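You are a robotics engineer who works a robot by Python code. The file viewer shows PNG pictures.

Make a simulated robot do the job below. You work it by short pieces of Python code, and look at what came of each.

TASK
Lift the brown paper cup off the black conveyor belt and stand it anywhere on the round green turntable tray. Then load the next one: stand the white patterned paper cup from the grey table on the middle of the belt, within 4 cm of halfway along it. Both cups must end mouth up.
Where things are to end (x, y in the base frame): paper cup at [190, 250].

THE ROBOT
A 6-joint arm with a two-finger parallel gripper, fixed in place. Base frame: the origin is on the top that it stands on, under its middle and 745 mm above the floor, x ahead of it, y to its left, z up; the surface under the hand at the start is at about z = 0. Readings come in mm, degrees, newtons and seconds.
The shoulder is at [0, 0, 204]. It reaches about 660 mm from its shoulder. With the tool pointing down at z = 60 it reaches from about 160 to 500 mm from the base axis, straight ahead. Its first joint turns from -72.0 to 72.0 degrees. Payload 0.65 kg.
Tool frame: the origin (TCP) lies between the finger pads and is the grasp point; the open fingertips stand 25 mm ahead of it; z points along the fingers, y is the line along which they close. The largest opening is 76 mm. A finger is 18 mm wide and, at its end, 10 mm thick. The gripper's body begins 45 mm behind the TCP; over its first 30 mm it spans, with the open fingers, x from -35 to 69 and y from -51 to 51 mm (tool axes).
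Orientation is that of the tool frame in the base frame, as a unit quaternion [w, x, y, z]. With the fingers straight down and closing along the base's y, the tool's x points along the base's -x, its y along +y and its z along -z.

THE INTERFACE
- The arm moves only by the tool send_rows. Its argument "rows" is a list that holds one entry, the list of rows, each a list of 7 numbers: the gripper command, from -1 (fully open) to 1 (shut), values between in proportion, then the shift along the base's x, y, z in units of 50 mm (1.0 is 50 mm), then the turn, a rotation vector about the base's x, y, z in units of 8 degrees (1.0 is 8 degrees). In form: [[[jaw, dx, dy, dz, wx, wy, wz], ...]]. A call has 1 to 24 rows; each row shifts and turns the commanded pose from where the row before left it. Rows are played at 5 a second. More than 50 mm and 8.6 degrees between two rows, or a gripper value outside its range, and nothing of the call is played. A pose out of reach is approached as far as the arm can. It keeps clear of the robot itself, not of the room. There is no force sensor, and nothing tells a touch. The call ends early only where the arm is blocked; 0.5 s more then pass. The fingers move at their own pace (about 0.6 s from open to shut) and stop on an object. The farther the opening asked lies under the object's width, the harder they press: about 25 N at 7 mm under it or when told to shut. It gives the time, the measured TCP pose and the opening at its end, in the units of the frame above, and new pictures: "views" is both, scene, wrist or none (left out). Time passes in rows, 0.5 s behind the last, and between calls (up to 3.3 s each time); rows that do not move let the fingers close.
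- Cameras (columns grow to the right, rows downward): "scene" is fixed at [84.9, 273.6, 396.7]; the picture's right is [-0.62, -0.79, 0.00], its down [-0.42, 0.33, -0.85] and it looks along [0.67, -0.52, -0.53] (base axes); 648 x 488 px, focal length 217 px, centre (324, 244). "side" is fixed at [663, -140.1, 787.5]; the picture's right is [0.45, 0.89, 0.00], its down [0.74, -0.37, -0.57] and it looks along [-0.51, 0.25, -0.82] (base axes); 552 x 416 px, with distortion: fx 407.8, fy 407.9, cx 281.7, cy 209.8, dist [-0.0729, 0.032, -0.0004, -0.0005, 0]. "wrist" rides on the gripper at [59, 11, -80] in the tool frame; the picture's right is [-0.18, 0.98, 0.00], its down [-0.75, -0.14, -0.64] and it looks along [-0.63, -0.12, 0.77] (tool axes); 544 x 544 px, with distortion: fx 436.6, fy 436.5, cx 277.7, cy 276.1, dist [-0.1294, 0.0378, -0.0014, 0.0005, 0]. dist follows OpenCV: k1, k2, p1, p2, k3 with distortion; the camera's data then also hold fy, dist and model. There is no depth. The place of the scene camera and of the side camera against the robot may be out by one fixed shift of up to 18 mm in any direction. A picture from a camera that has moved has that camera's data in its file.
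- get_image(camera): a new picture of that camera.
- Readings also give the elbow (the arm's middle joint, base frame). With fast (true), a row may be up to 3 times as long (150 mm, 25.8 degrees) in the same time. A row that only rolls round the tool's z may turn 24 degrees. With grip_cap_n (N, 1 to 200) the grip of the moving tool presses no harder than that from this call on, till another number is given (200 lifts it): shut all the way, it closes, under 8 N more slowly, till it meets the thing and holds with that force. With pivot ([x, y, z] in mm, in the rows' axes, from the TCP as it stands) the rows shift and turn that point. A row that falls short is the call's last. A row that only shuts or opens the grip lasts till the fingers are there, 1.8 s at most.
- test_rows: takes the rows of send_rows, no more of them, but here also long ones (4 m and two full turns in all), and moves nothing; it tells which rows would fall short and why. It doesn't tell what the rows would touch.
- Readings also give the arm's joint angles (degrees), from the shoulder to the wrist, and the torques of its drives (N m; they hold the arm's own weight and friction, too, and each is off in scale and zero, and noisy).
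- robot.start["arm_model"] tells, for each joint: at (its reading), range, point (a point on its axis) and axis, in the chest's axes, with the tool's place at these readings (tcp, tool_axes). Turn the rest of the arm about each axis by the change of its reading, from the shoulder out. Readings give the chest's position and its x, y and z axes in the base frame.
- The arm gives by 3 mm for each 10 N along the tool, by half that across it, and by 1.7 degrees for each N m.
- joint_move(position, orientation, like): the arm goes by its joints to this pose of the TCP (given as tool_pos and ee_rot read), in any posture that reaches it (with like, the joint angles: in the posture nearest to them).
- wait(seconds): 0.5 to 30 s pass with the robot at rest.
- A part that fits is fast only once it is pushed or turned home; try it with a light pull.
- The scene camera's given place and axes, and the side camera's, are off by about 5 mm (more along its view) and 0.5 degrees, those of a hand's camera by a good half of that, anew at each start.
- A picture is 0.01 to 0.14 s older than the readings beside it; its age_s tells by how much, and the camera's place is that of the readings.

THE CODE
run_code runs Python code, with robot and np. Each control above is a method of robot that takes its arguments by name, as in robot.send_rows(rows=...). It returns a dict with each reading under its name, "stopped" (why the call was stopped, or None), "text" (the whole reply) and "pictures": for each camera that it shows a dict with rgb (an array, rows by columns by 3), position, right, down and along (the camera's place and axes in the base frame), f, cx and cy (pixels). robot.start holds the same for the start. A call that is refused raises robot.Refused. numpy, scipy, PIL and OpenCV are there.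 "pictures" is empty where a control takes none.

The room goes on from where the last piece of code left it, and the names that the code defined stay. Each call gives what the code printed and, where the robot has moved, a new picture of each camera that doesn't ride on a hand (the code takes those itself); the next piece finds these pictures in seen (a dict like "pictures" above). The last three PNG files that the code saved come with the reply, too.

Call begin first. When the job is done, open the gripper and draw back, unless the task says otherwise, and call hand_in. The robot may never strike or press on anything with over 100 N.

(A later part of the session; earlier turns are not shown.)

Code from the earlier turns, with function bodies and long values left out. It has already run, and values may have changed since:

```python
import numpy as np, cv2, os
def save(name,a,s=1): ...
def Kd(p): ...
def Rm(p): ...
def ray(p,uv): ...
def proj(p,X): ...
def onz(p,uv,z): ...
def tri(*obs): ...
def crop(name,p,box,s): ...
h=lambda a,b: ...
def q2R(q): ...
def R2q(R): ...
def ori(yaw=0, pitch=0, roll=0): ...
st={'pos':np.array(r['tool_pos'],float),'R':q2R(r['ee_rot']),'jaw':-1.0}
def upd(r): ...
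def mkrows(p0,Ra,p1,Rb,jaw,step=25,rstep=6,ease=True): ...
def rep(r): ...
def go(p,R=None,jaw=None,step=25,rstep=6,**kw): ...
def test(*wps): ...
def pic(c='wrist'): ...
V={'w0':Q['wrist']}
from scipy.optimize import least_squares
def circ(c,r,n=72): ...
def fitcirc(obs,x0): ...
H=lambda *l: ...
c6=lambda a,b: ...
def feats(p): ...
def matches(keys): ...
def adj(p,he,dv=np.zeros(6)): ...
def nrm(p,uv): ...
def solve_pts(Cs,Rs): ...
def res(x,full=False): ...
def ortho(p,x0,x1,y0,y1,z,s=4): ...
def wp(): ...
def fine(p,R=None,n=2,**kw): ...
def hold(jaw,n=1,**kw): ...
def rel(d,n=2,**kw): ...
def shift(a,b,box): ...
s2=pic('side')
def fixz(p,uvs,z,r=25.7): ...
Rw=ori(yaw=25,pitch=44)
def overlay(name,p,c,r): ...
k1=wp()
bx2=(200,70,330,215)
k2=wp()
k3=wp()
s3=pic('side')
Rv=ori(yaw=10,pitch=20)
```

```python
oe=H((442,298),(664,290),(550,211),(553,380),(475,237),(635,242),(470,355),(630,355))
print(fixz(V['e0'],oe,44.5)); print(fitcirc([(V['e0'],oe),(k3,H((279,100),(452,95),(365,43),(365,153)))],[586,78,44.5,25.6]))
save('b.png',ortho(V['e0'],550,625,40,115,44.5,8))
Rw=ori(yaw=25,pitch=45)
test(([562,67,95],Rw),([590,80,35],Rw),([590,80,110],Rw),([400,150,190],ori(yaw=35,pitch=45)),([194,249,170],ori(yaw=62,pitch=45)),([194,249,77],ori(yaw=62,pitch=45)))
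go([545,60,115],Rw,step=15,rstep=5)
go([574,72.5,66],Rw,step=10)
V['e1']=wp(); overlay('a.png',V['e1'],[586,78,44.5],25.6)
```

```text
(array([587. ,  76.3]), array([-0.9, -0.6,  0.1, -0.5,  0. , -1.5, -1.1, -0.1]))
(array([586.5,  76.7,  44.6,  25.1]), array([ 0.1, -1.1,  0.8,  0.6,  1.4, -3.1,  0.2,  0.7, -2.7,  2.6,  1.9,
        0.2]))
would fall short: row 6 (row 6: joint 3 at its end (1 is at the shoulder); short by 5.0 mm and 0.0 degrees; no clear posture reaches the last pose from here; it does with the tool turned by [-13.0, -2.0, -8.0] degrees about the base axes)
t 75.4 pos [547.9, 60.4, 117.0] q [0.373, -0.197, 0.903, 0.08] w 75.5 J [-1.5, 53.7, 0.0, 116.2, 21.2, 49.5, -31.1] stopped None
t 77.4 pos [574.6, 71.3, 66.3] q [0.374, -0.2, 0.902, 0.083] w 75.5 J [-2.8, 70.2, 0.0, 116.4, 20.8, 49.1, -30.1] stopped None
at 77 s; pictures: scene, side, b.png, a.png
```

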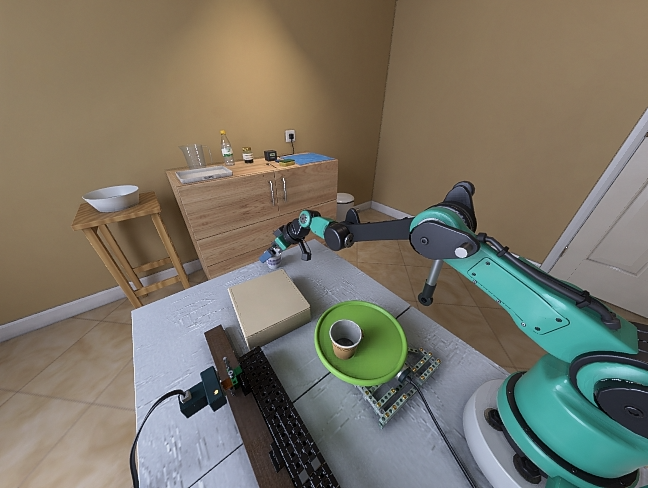

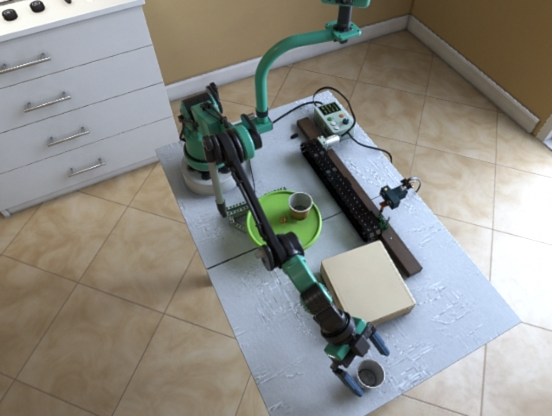

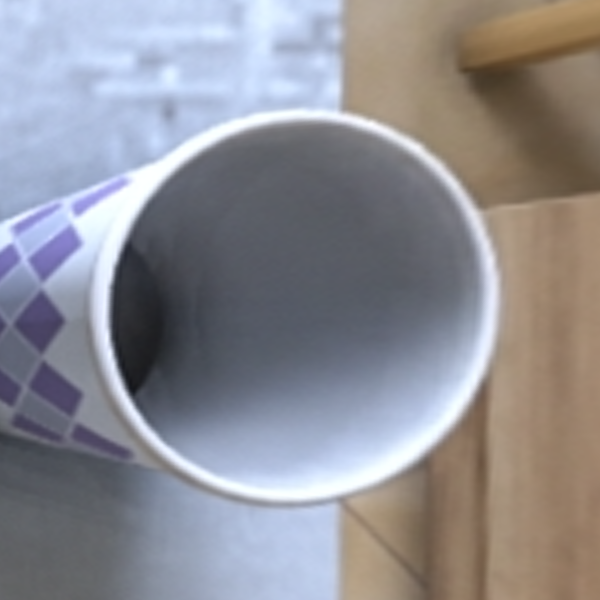

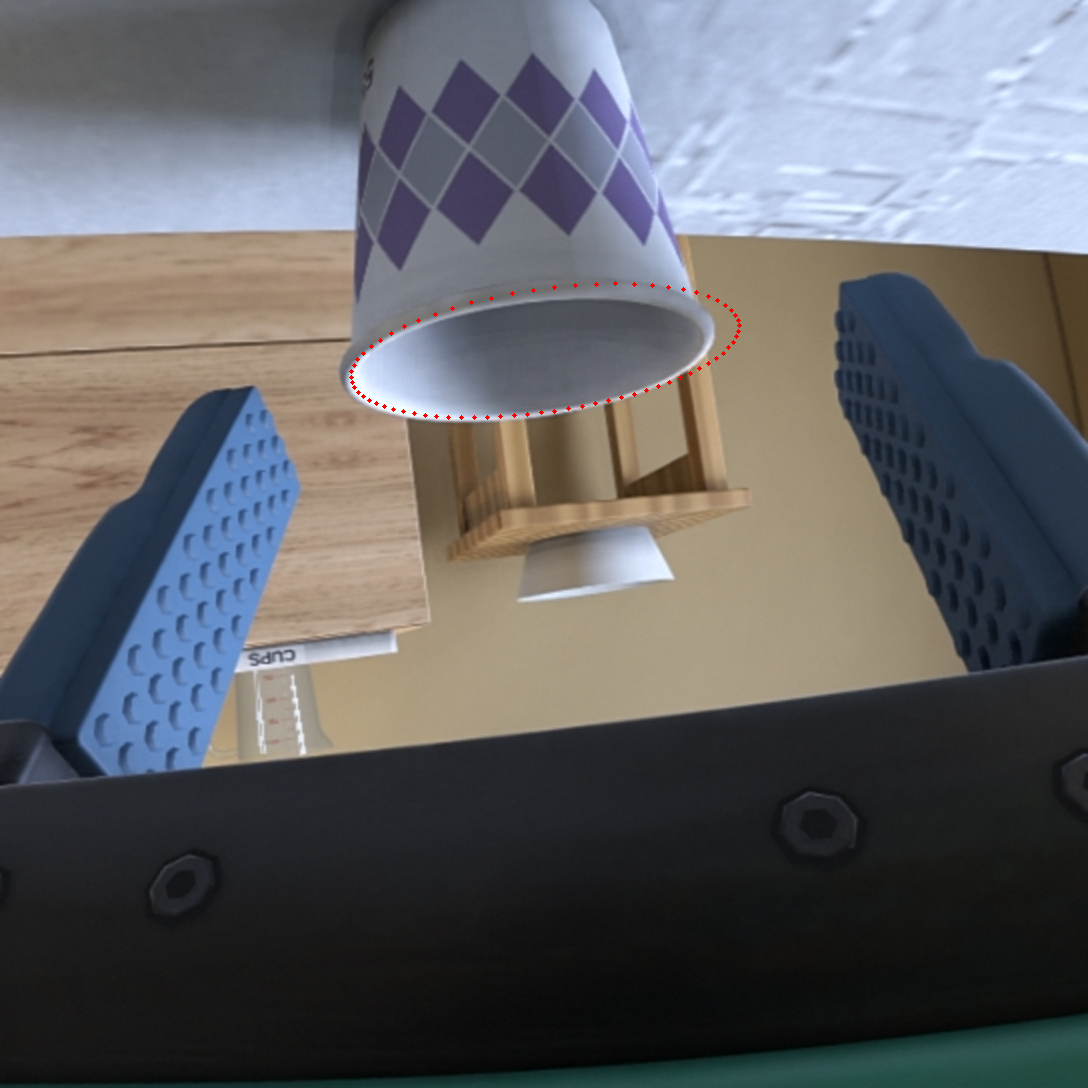

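```python
Rw=ori(yaw=25,pitch=44)
o3=H((341,378),(714,330),(590,283),(480,422))
print(fixz(V['e1'],o3,44.7,25.2))
for yw in (62,68,75):
    test(([591,78.3,35.5],Rw),([590,78,110],Rw),([400,150,190],ori(yaw=35,pitch=44)),([194,251,170],ori(yaw=yw,pitch=44)),([194,251,77],ori(yaw=yw,pitch=44)))
go([591,78.0,36],Rw,step=7)
V['e2']=wp(); overlay('a.png',V['e2'],[587,76.3,44.7],25.2)
crop('b.png',pic('side'),(270,230,450,416),5)
```

```text
(array([586.7,  75.7]), array([-0.6, -0.5,  1.8,  1.6]))
would fall short: row 5 (row 5: joint 3 at its end (1 is at the shoulder); short by 4.0 mm and 0.0 degrees; no clear posture reaches the last pose from here; it does with the tool turned by [-13.0, -2.0, -7.0] degrees about the base axes)
every row is in reach
every row is in reach
t 79.3 pos [589.9, 78.5, 35.4] q [0.368, -0.204, 0.903, 0.085] w 75.5 J [-3.3, 84.0, 0.0, 110.9, 20.5, 49.7, -29.7] stopped None
at 79 s; pictures: scene, side, a.png, b.png
```

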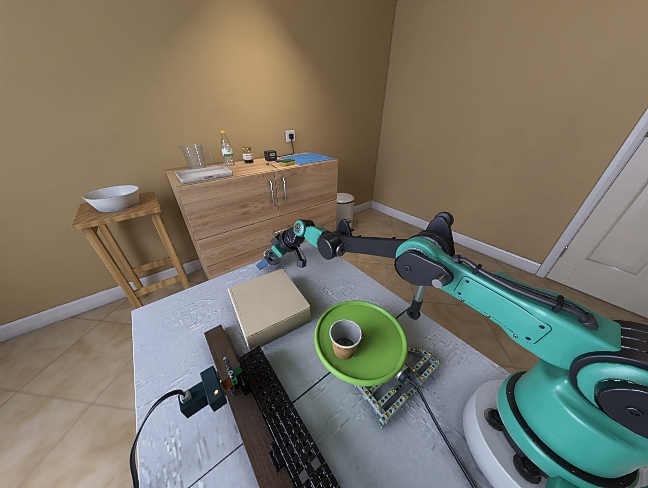

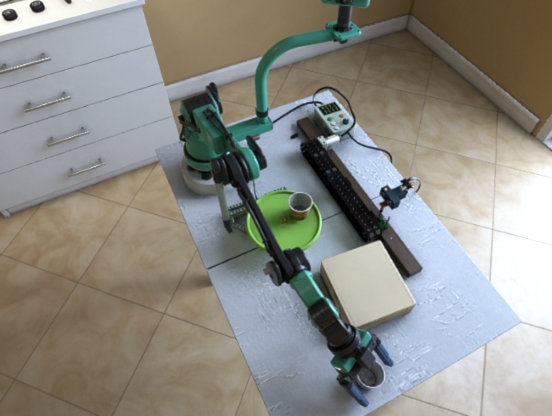

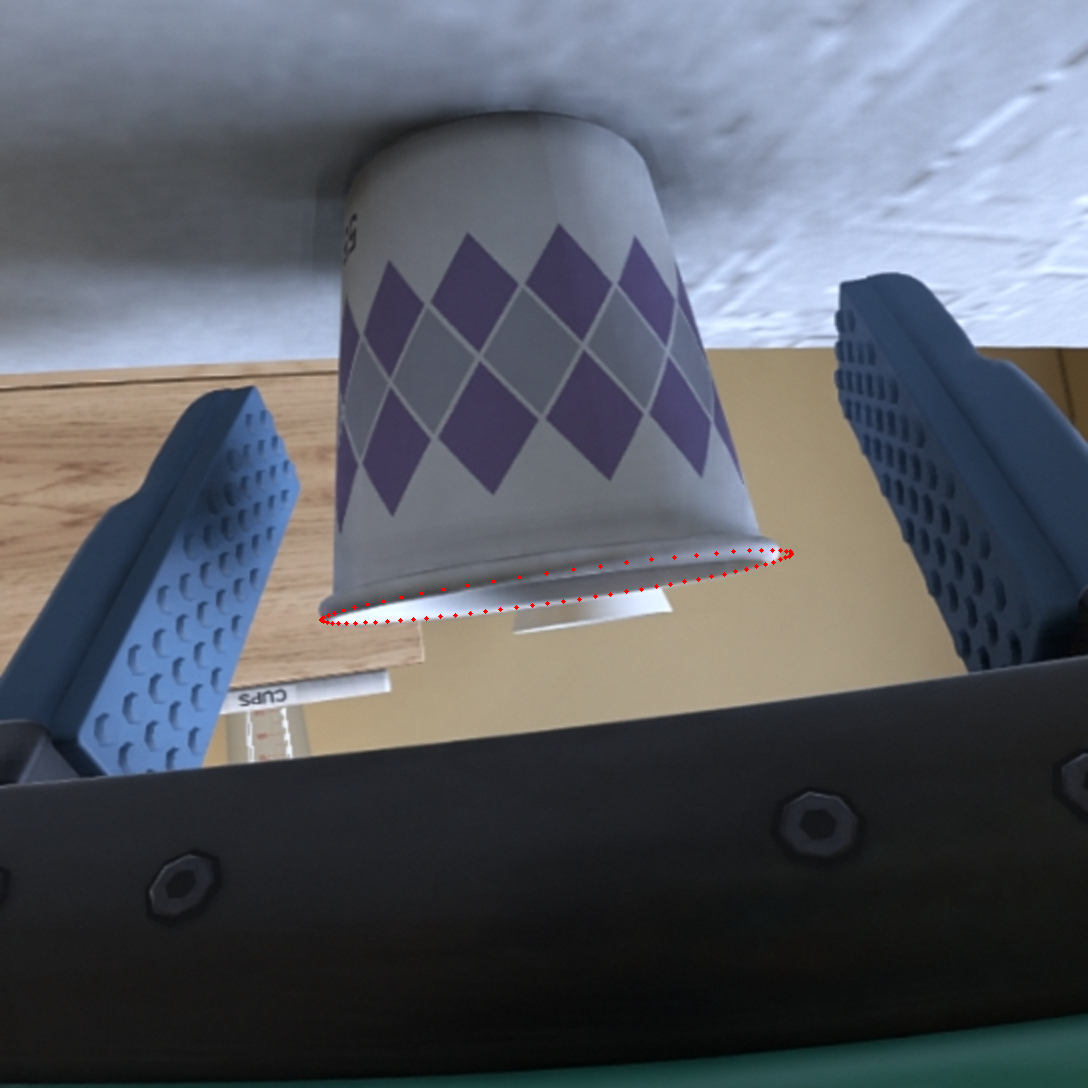

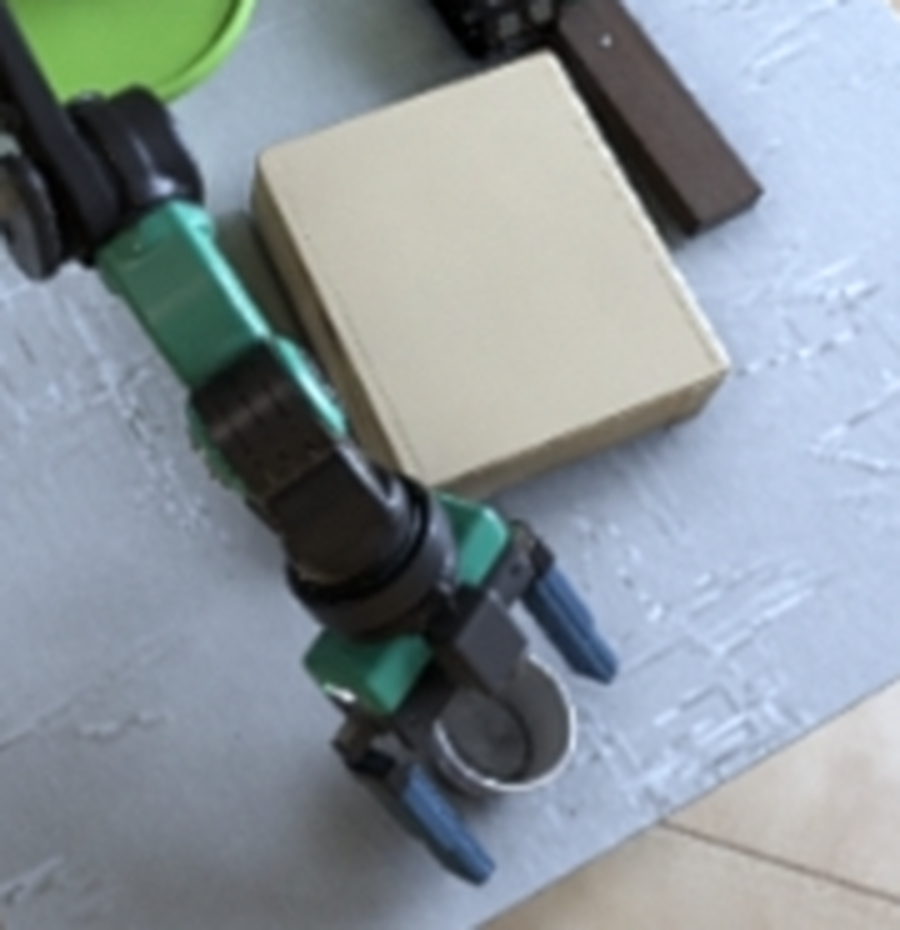

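```python
hold(-0.55,2,grip_cap_n=3)
hold(1,7,grip_cap_n=3)
m1=wp(); zg2=st['pos'].copy(); print(st['r']['joint torques'])
bx3=(190,110,340,260)
rel([0,0,8],n=4)
m2=wp(); print('shift',shift(m1,m2,bx3))
r=robot.wait(seconds=2); upd(r); rep(r); print(r['joint torques'])
m3=wp(); print('shift',shift(m1,m3,bx3))
save('a.png',np.hstack([m1['rgb'],m2['rgb'],m3['rgb']]),1.2)
```

```text
t 80.9 pos [589.5, 80.5, 36.1] q [0.365, -0.205, 0.905, 0.082] w 59.7 J [-3.5, 83.8, 0.0, 110.8, 19.8, 49.9, -29.3] stopped None
t 83.7 pos [589.5, 80.5, 36.2] q [0.365, -0.205, 0.905, 0.082] w 45.9 J [-3.5, 83.7, 0.0, 110.8, 19.8, 49.9, -29.3] stopped None
[0.31, -11.12, -0.22, -4.47, 0.17, -0.35, 0.01]
t 85.1 pos [588.4, 76.4, 44.2] q [0.365, -0.204, 0.905, 0.082] w 45.7 J [-3.4, 82.4, 0.0, 109.7, 19.9, 50.0, -29.4] stopped None
shift [-0.79 -1.78]
t 87.1 pos [588.4, 76.4, 44.2] q [0.365, -0.204, 0.905, 0.082] w 45.5 J [-3.4, 82.4, 0.0, 109.7, 19.9, 50.0, -29.4] stopped None
[0.38, -10.75, -0.05, -4.33, 0.15, -0.35, 0.01]
shift [-0.9  -1.75]
at 87 s; pictures: scene, side, a.png
```

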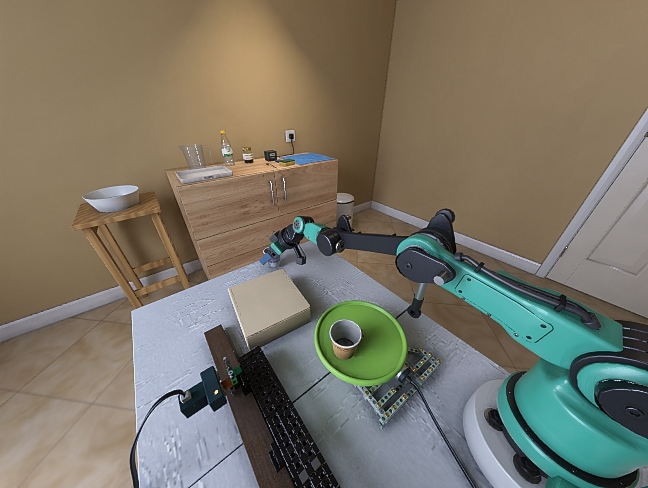

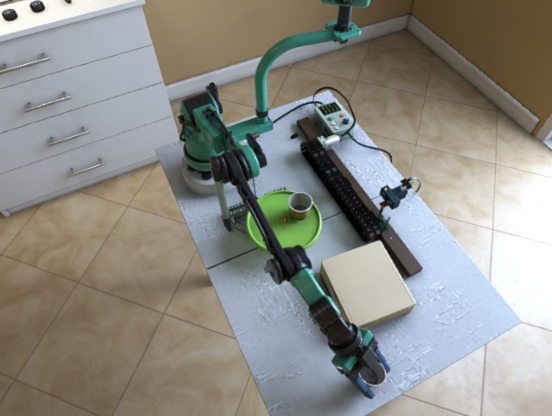

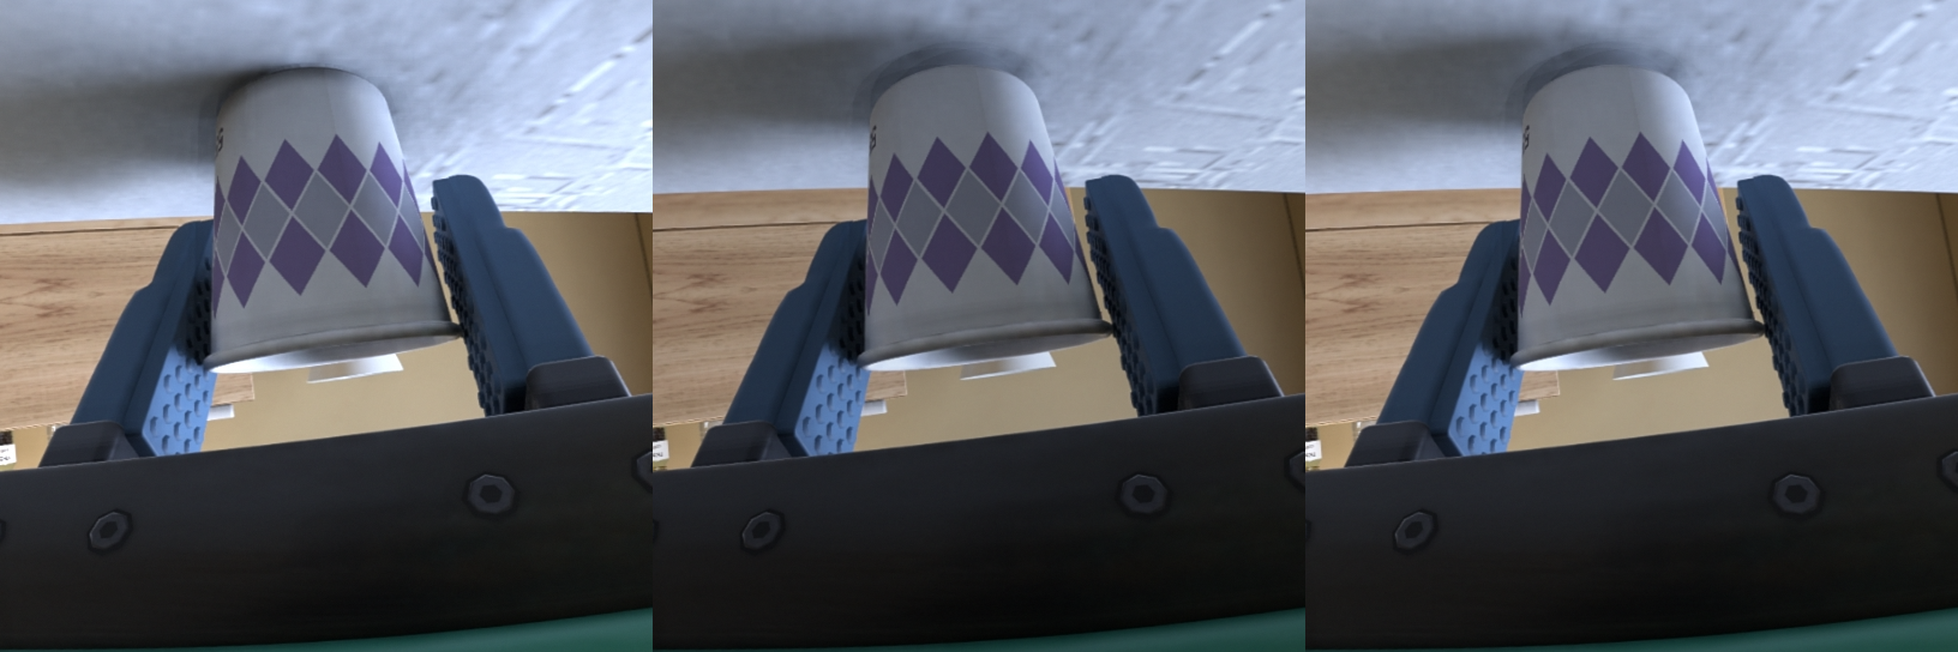

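```python
def ok(ref,tol=4):
    g=wp(); sh=shift(ref,g,bx3); print('shift',sh,'w',st['r']['gripper_width'])
    return g,(np.linalg.norm(sh)<tol and st['r']['gripper_width']>42)
for p,stp in (([587,77,62],6),([583,75,100],9),([520,55,130],14)):
    go(p,Rw,step=stp)
    g,good=ok(m3)
    if not good: break
save('a.png',g['rgb'],2)
```

```text
t 88.5 pos [587.9, 78.5, 62.1] q [0.369, -0.2, 0.904, 0.084] w 45.5 J [-3.5, 77.8, 0.0, 109.5, 19.8, 49.5, -28.8] stopped None
shift [-0.2   0.27] w 45.5
t 90.2 pos [582.9, 75.6, 99.8] q [0.365, -0.201, 0.905, 0.08] w 45.5 J [-3.2, 69.2, 0.0, 106.2, 19.6, 49.9, -29.0] stopped None
shift [-0.33  0.5 ] w 45.5
t 92.1 pos [520.7, 56.1, 129.1] q [0.365, -0.201, 0.905, 0.08] w 45.5 J [-0.9, 44.8, 0.0, 119.2, 21.4, 50.7, -31.8] stopped None
shift [-0.28  0.43] w 45.5
at 92 s; pictures: scene, side, a.png
```

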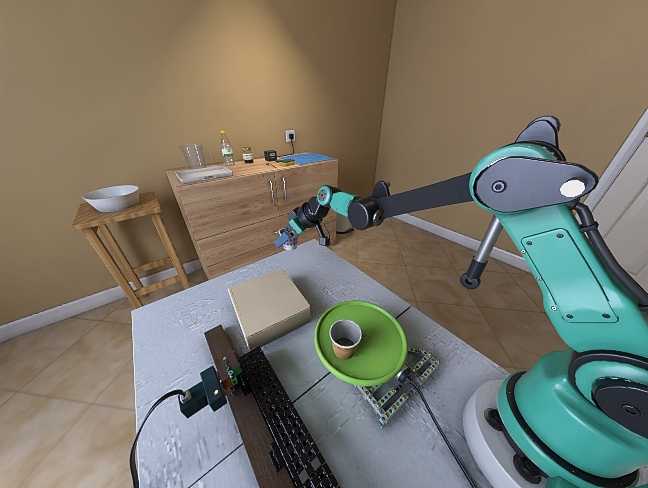

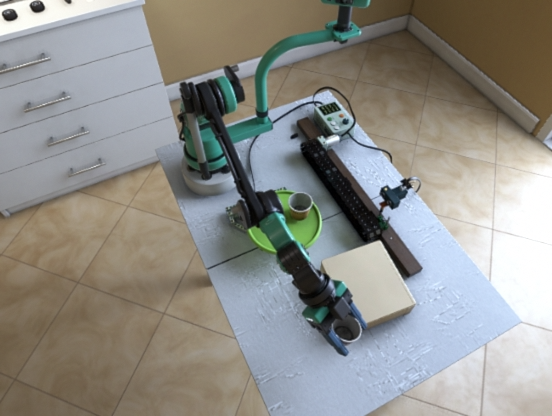

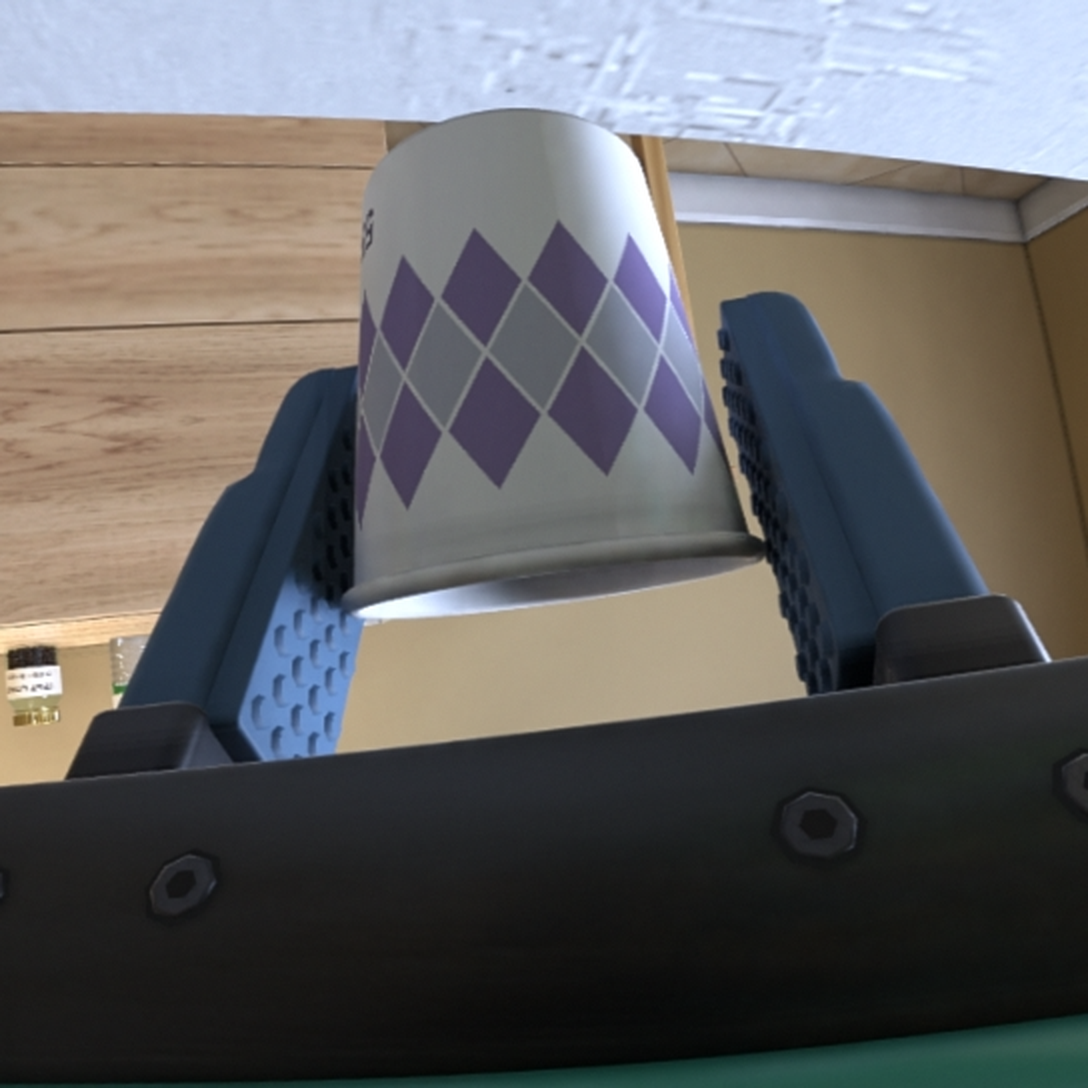

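```python
Rb=ori(yaw=72,pitch=44)
for p,R in (([420,120,172],ori(yaw=33,pitch=44)),([310,200,172],ori(yaw=52,pitch=44)),([193,250,160],Rb)):
    go(p,R,step=16,rstep=4)
    g,good=ok(m3)
    if not good: break
save('a.png',g['rgb'],2); V['p0']=g
```

```text
t 94.6 pos [419.4, 120.0, 172.7] q [0.358, -0.262, 0.89, 0.106] w 45.5 J [-9.9, 16.5, 0.0, 121.3, 20.6, 50.3, -30.4] stopped None
shift [-0.11  0.04] w 45.5
t 97.2 pos [310.0, 199.3, 171.1] q [0.337, -0.405, 0.834, 0.163] w 45.5 J [-24.6, -0.9, 0.0, 124.4, 23.6, 51.9, -35.4] stopped None
shift [-0.04 -0.3 ] w 45.5
t 99.6 pos [192.8, 249.3, 159.8] q [0.302, -0.545, 0.75, 0.223] w 45.5 J [-41.4, -15.1, 0.0, 125.9, 26.4, 53.3, -39.4] stopped None
shift [ 0.46 -0.66] w 45.5
at 100 s; pictures: scene, side, a.png
```

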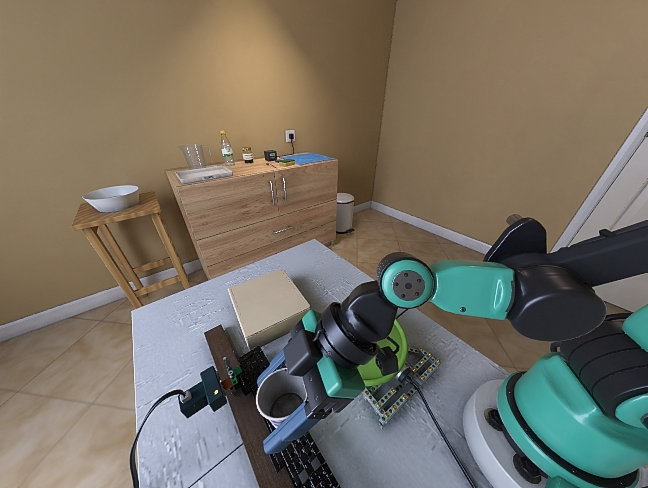

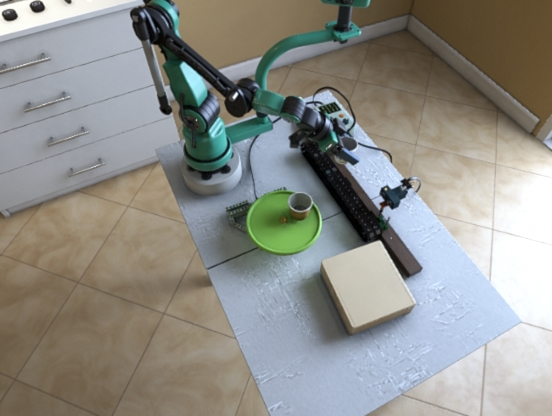

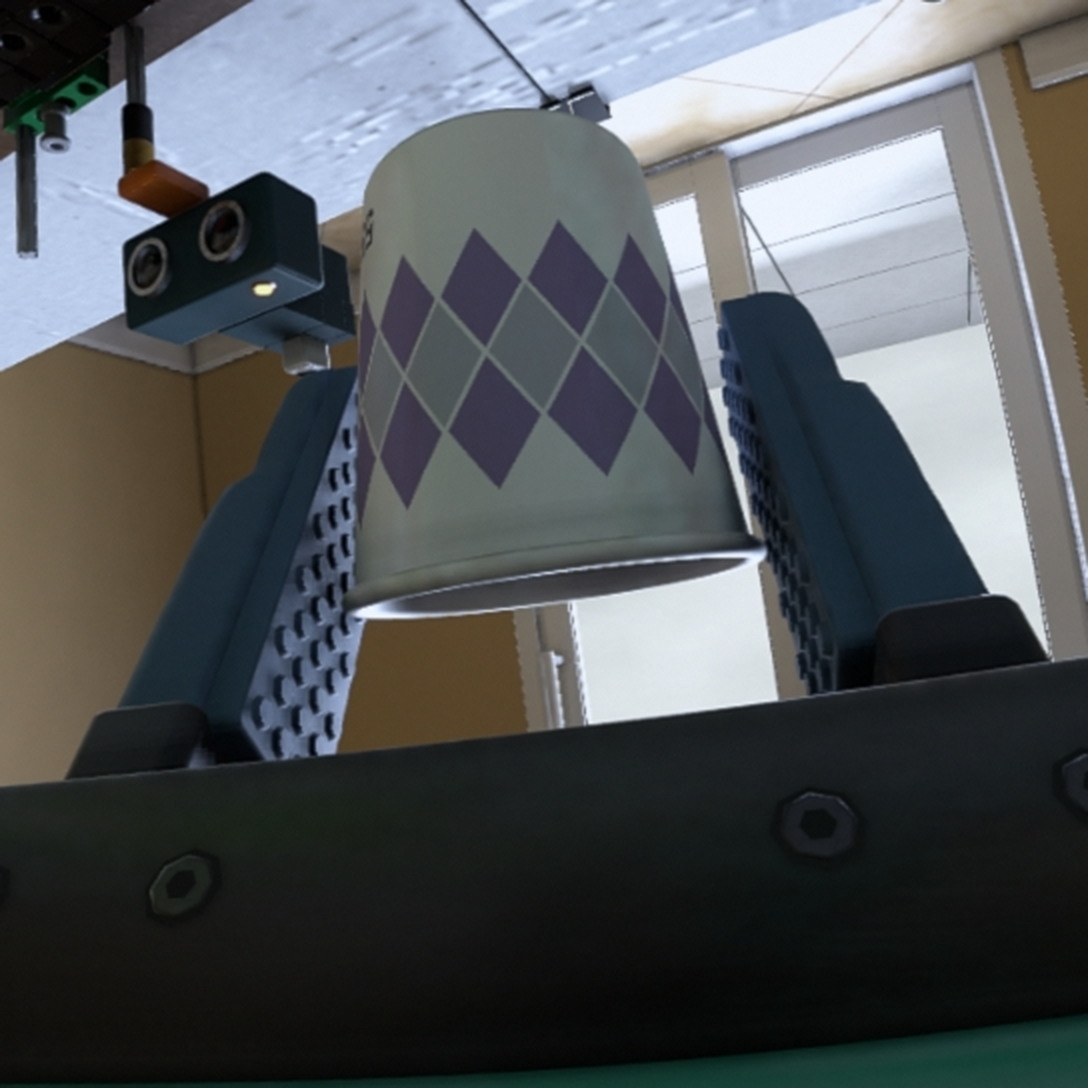

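```python
bp=H((366,185),(400,143),(455,116),(520,108),(570,115),(610,134),(636,160))
Y=np.array([onz(m1,(u[0]+0.8,u[1]+1.8),-0.8) for u in bp]); print(Y.round(1))
s=least_squares(lambda c:np.hypot(Y[:,0]-c[0],Y[:,1]-c[1])-c[2],[586,76,17]); print(s.x,s.fun.round(1),'tcp',zg2)
baseC=Rm(m1).T@(np.array([s.x[0],s.x[1],-1.1])-m1['position']); rb=s.x[2]
go([193,250,96],Rb,step=9)
g,good=ok(m3); V['p1']=g
B=g['position']+Rm(g)@baseC; print('base',B)
im=cv2.resize(np.clip((g['rgb']/255.)**0.6*255,0,255).astype(np.uint8),None,fx=2,fy=2,interpolation=cv2.INTER_CUBIC)
def dots(im,p,Xs,col):
    for uv in proj(p,Xs):
        if np.abs(uv).max()<2000: cv2.circle(im,(int(uv[0]*2+.5),int(uv[1]*2+.5)),2,col,-1)
xs=np.arange(150,300,3.)
for y in (228.3,266.3): dots(im,g,np.c_[xs,xs*0+y,xs*0+45.3],(255,255,0))
dots(im,g,circ([B[0],B[1],45.3],rb),(255,0,0))
save('a.png',im)
crop('b.png',pic('scene'),(220,340,400,488),6)
```

```text
[[584.6  62.7  -0.8]
 [576.3  65.3  -0.8]
 [571.3  70.   -0.8]
 [569.3  76.2  -0.8]
 [569.9  81.7  -0.8]
 [572.6  87.2  -0.8]
 [577.2  92.2  -0.8]]
[584.9687784   78.22580501  15.65680589] [-0.1 -0.1  0.3  0.1 -0.2 -0.4  0.3] tcp [589.5  80.5  36.2]
t 101.8 pos [191.2, 250.7, 96.2] q [0.304, -0.546, 0.749, 0.219] w 45.5 J [-42.0, 10.0, 0.0, 157.8, 25.6, 52.9, -38.9] stopped None
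shift [ 0.51 -0.7 ] w 45.5
base [190.58653399 246.68330322  59.88366936]
at 102 s; pictures: scene, side, a.png, b.png
```

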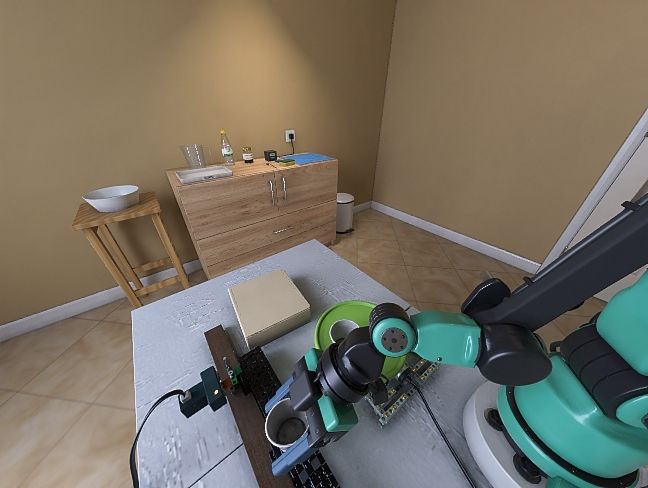

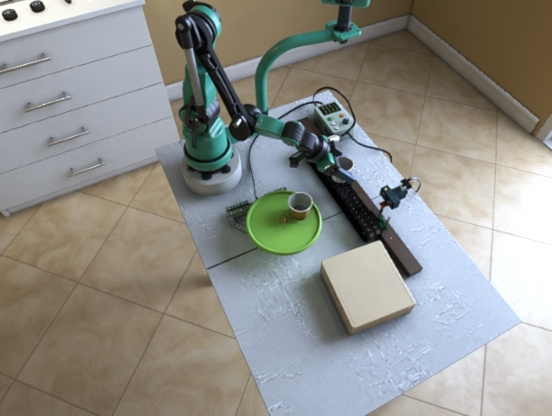

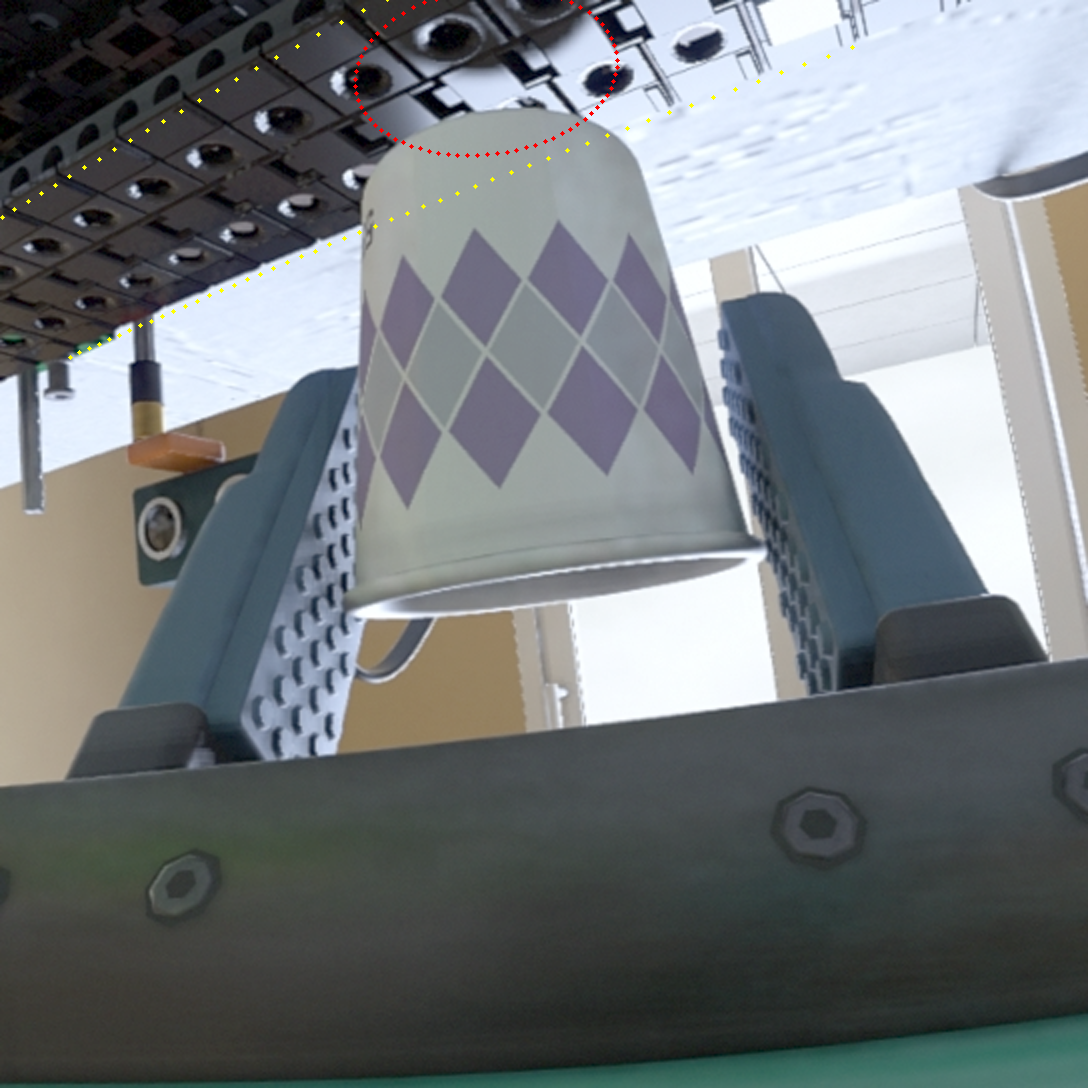

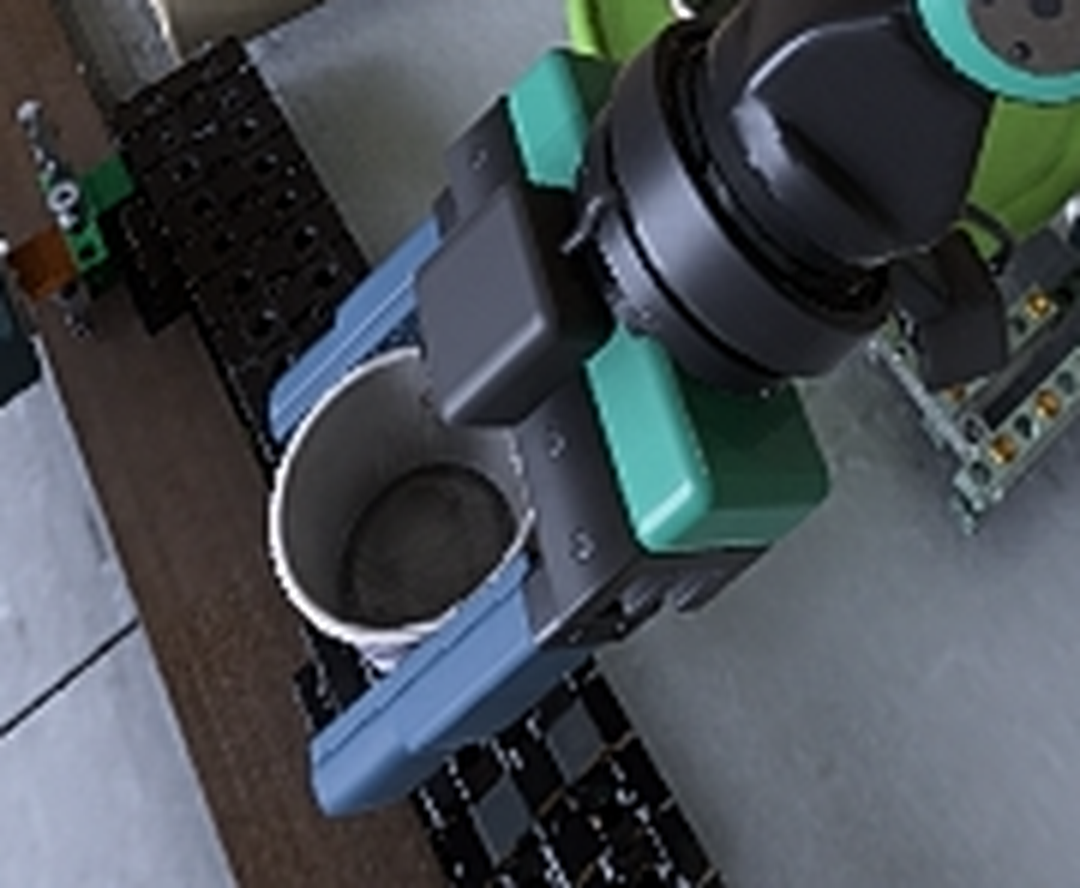

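```python
ref=V['p1']; L=[]
rel([0.5,0,-8],n=4); g=wp(); L.append(g); print(shift(ref,g,bx3),(g['position']+Rm(g)@baseC).round(1))
for dz in (-2.5,-1.5,-1.2,-1.0,-1.0):
    rel([0,0,dz]); g=wp(); L.append(g); sh=shift(ref,g,bx3); print('shift',sh,'base',(g['position']+Rm(g)@baseC).round(1))
    if np.linalg.norm(sh)>1.0: break
gam=lambda a:np.clip((a/255.)**0.6*255,0,255).astype(np.uint8)
save('a.png',np.hstack([gam(g['rgb'][0:170,140:380]) for g in L[-3:]]),2.6)
```

```text
t 102.9 pos [193.6, 251.1, 87.8] q [0.304, -0.545, 0.75, 0.218] w 45.5 J [-42.0, 14.1, 0.0, 161.8, 25.6, 52.9, -38.8] stopped None
[0.05 0.01] [191.7 247.3  52.2]
t 103.6 pos [192.9, 249.7, 86.6] q [0.304, -0.545, 0.75, 0.218] w 45.5 J [-41.8, 15.3, 0.0, 163.0, 25.8, 53.0, -39.1] stopped None
shift [0.07 0.01] base [191.8 246.2  50.2]
t 104.2 pos [194.3, 250.2, 84.1] q [0.304, -0.545, 0.75, 0.218] w 45.5 J [-41.8, 16.2, 0.0, 163.9, 25.7, 53.0, -39.0] stopped None
shift [ 0.08 -0.02] base [191.4 246.9  46.9]
t 104.6 pos [194.2, 249.8, 83.7] q [0.304, -0.545, 0.75, 0.218] w 45.5 J [-41.8, 16.8, 0.0, 164.5, 25.7, 53.0, -39.0] stopped None
shift [ 0.08 -0.02] base [191.7 247.5  47.6]
t 105.1 pos [194.0, 249.7, 82.5] q [0.304, -0.545, 0.75, 0.218] w 45.5 J [-41.8, 17.3, 0.0, 165.0, 25.7, 53.0, -39.0] stopped None
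shift [0.1  0.01] base [191.  248.1  45.8]
t 105.7 pos [193.7, 250.3, 81.8] q [0.304, -0.545, 0.75, 0.218] w 45.5 J [-41.8, 17.8, 0.0, 165.4, 25.7, 53.0, -39.0] stopped None
shift [0.14 0.77] base [192.7 247.7  43.9]
at 106 s; pictures: scene, side, a.png
```

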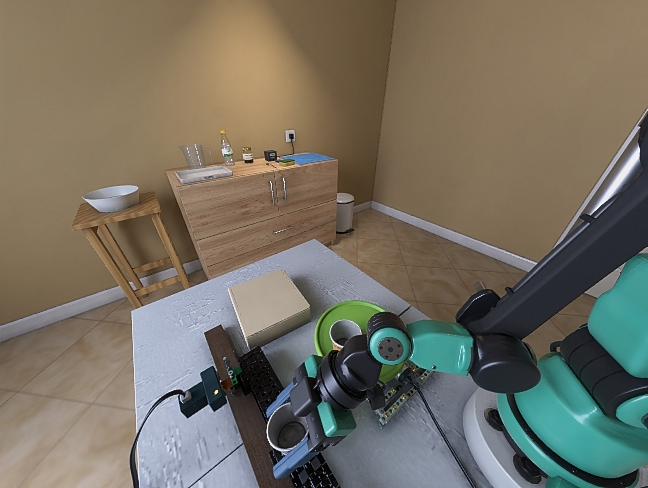

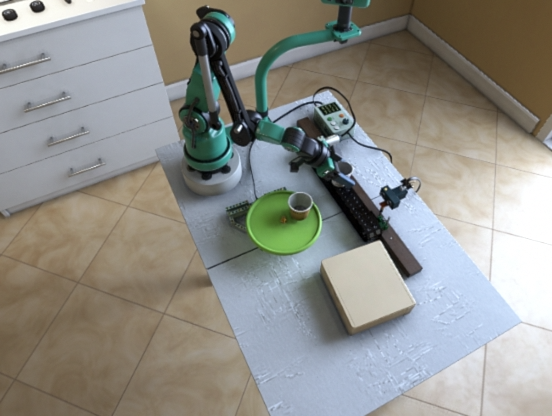

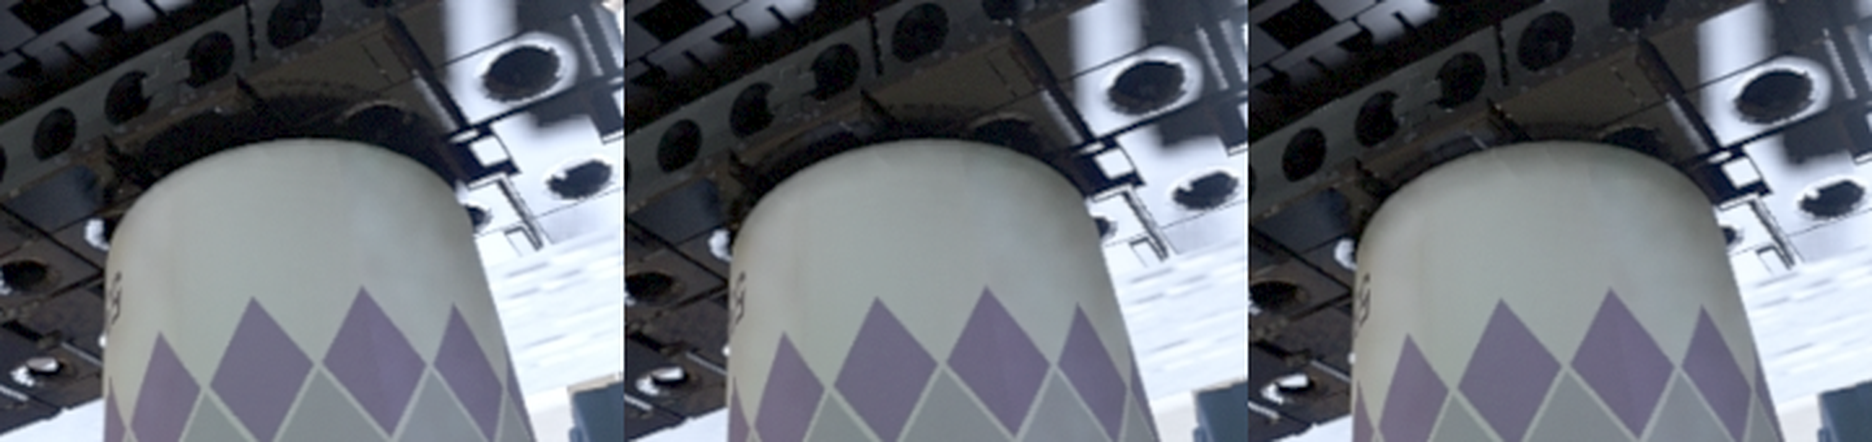

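```python
r=robot.send_rows(rows=[[[j,0,0,0,0,0,0] for j in (-0.25,-0.35,-0.45,-0.6,-0.8,-1,-1)]]); upd(r); rep(r); st['jaw']=-1
g=wp(); V['r0']=g; save('a.png',gam(g['rgb']),2)
```

```text
t 108.5 pos [193.7, 250.2, 81.8] q [0.304, -0.545, 0.75, 0.218] w 75.4 J [-41.8, 17.8, 0.0, 165.4, 25.7, 53.0, -39.0] stopped None
at 109 s; pictures: scene, side, a.png
```

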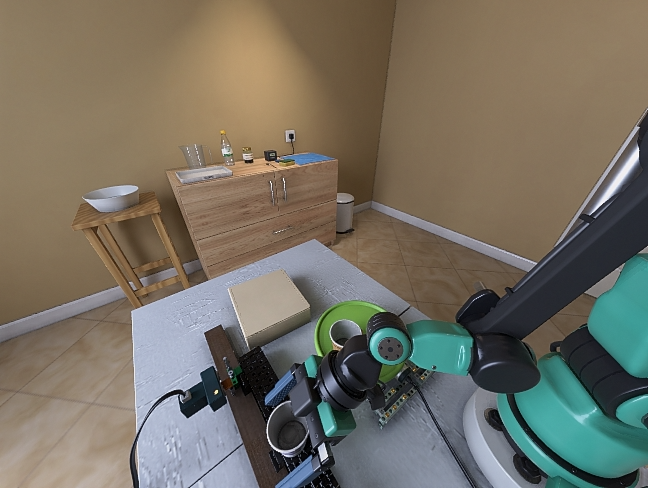

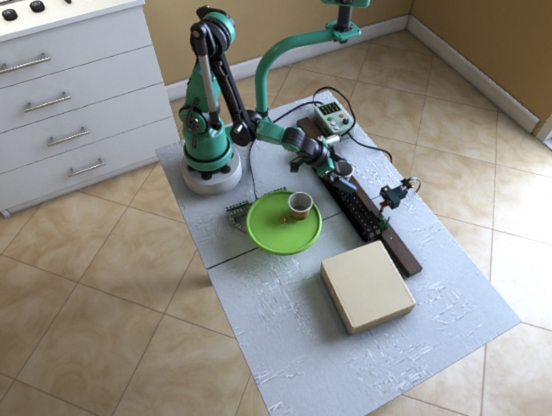

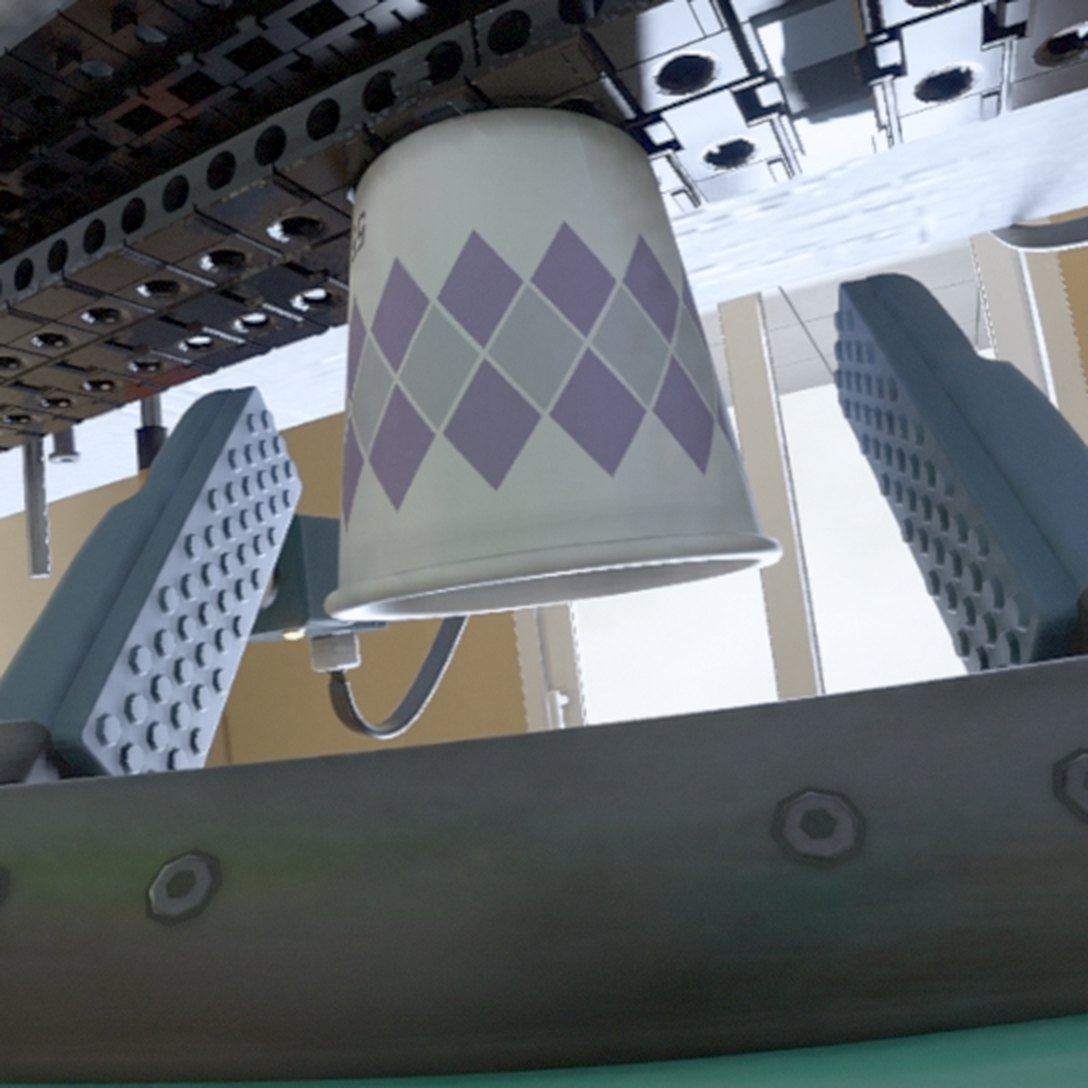

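```python
go([191,243,165],Rb,step=12)
go([190,215,200],ori(yaw=80,pitch=0),step=15,rstep=5)
V['f0']=wp(); save('a.png',gam(V['f0']['rgb']),2)
save('b.png',gam(ortho(V['f0'],40,350,200,310,45.3,4)))
```

```text
t 110.7 pos [190.4, 244.1, 164.7] q [0.302, -0.544, 0.75, 0.222] w 75.4 J [-40.8, -18.1, 0.0, 123.4, 26.8, 53.6, -40.1] stopped None
t 113.1 pos [190.4, 214.4, 199.6] q [0.003, -0.643, 0.766, -0.001] w 75.4 J [-48.5, -2.9, 0.0, 101.0, -0.2, 89.8, -31.7] stopped None
at 113 s; pictures: scene, side, a.png, b.png
```

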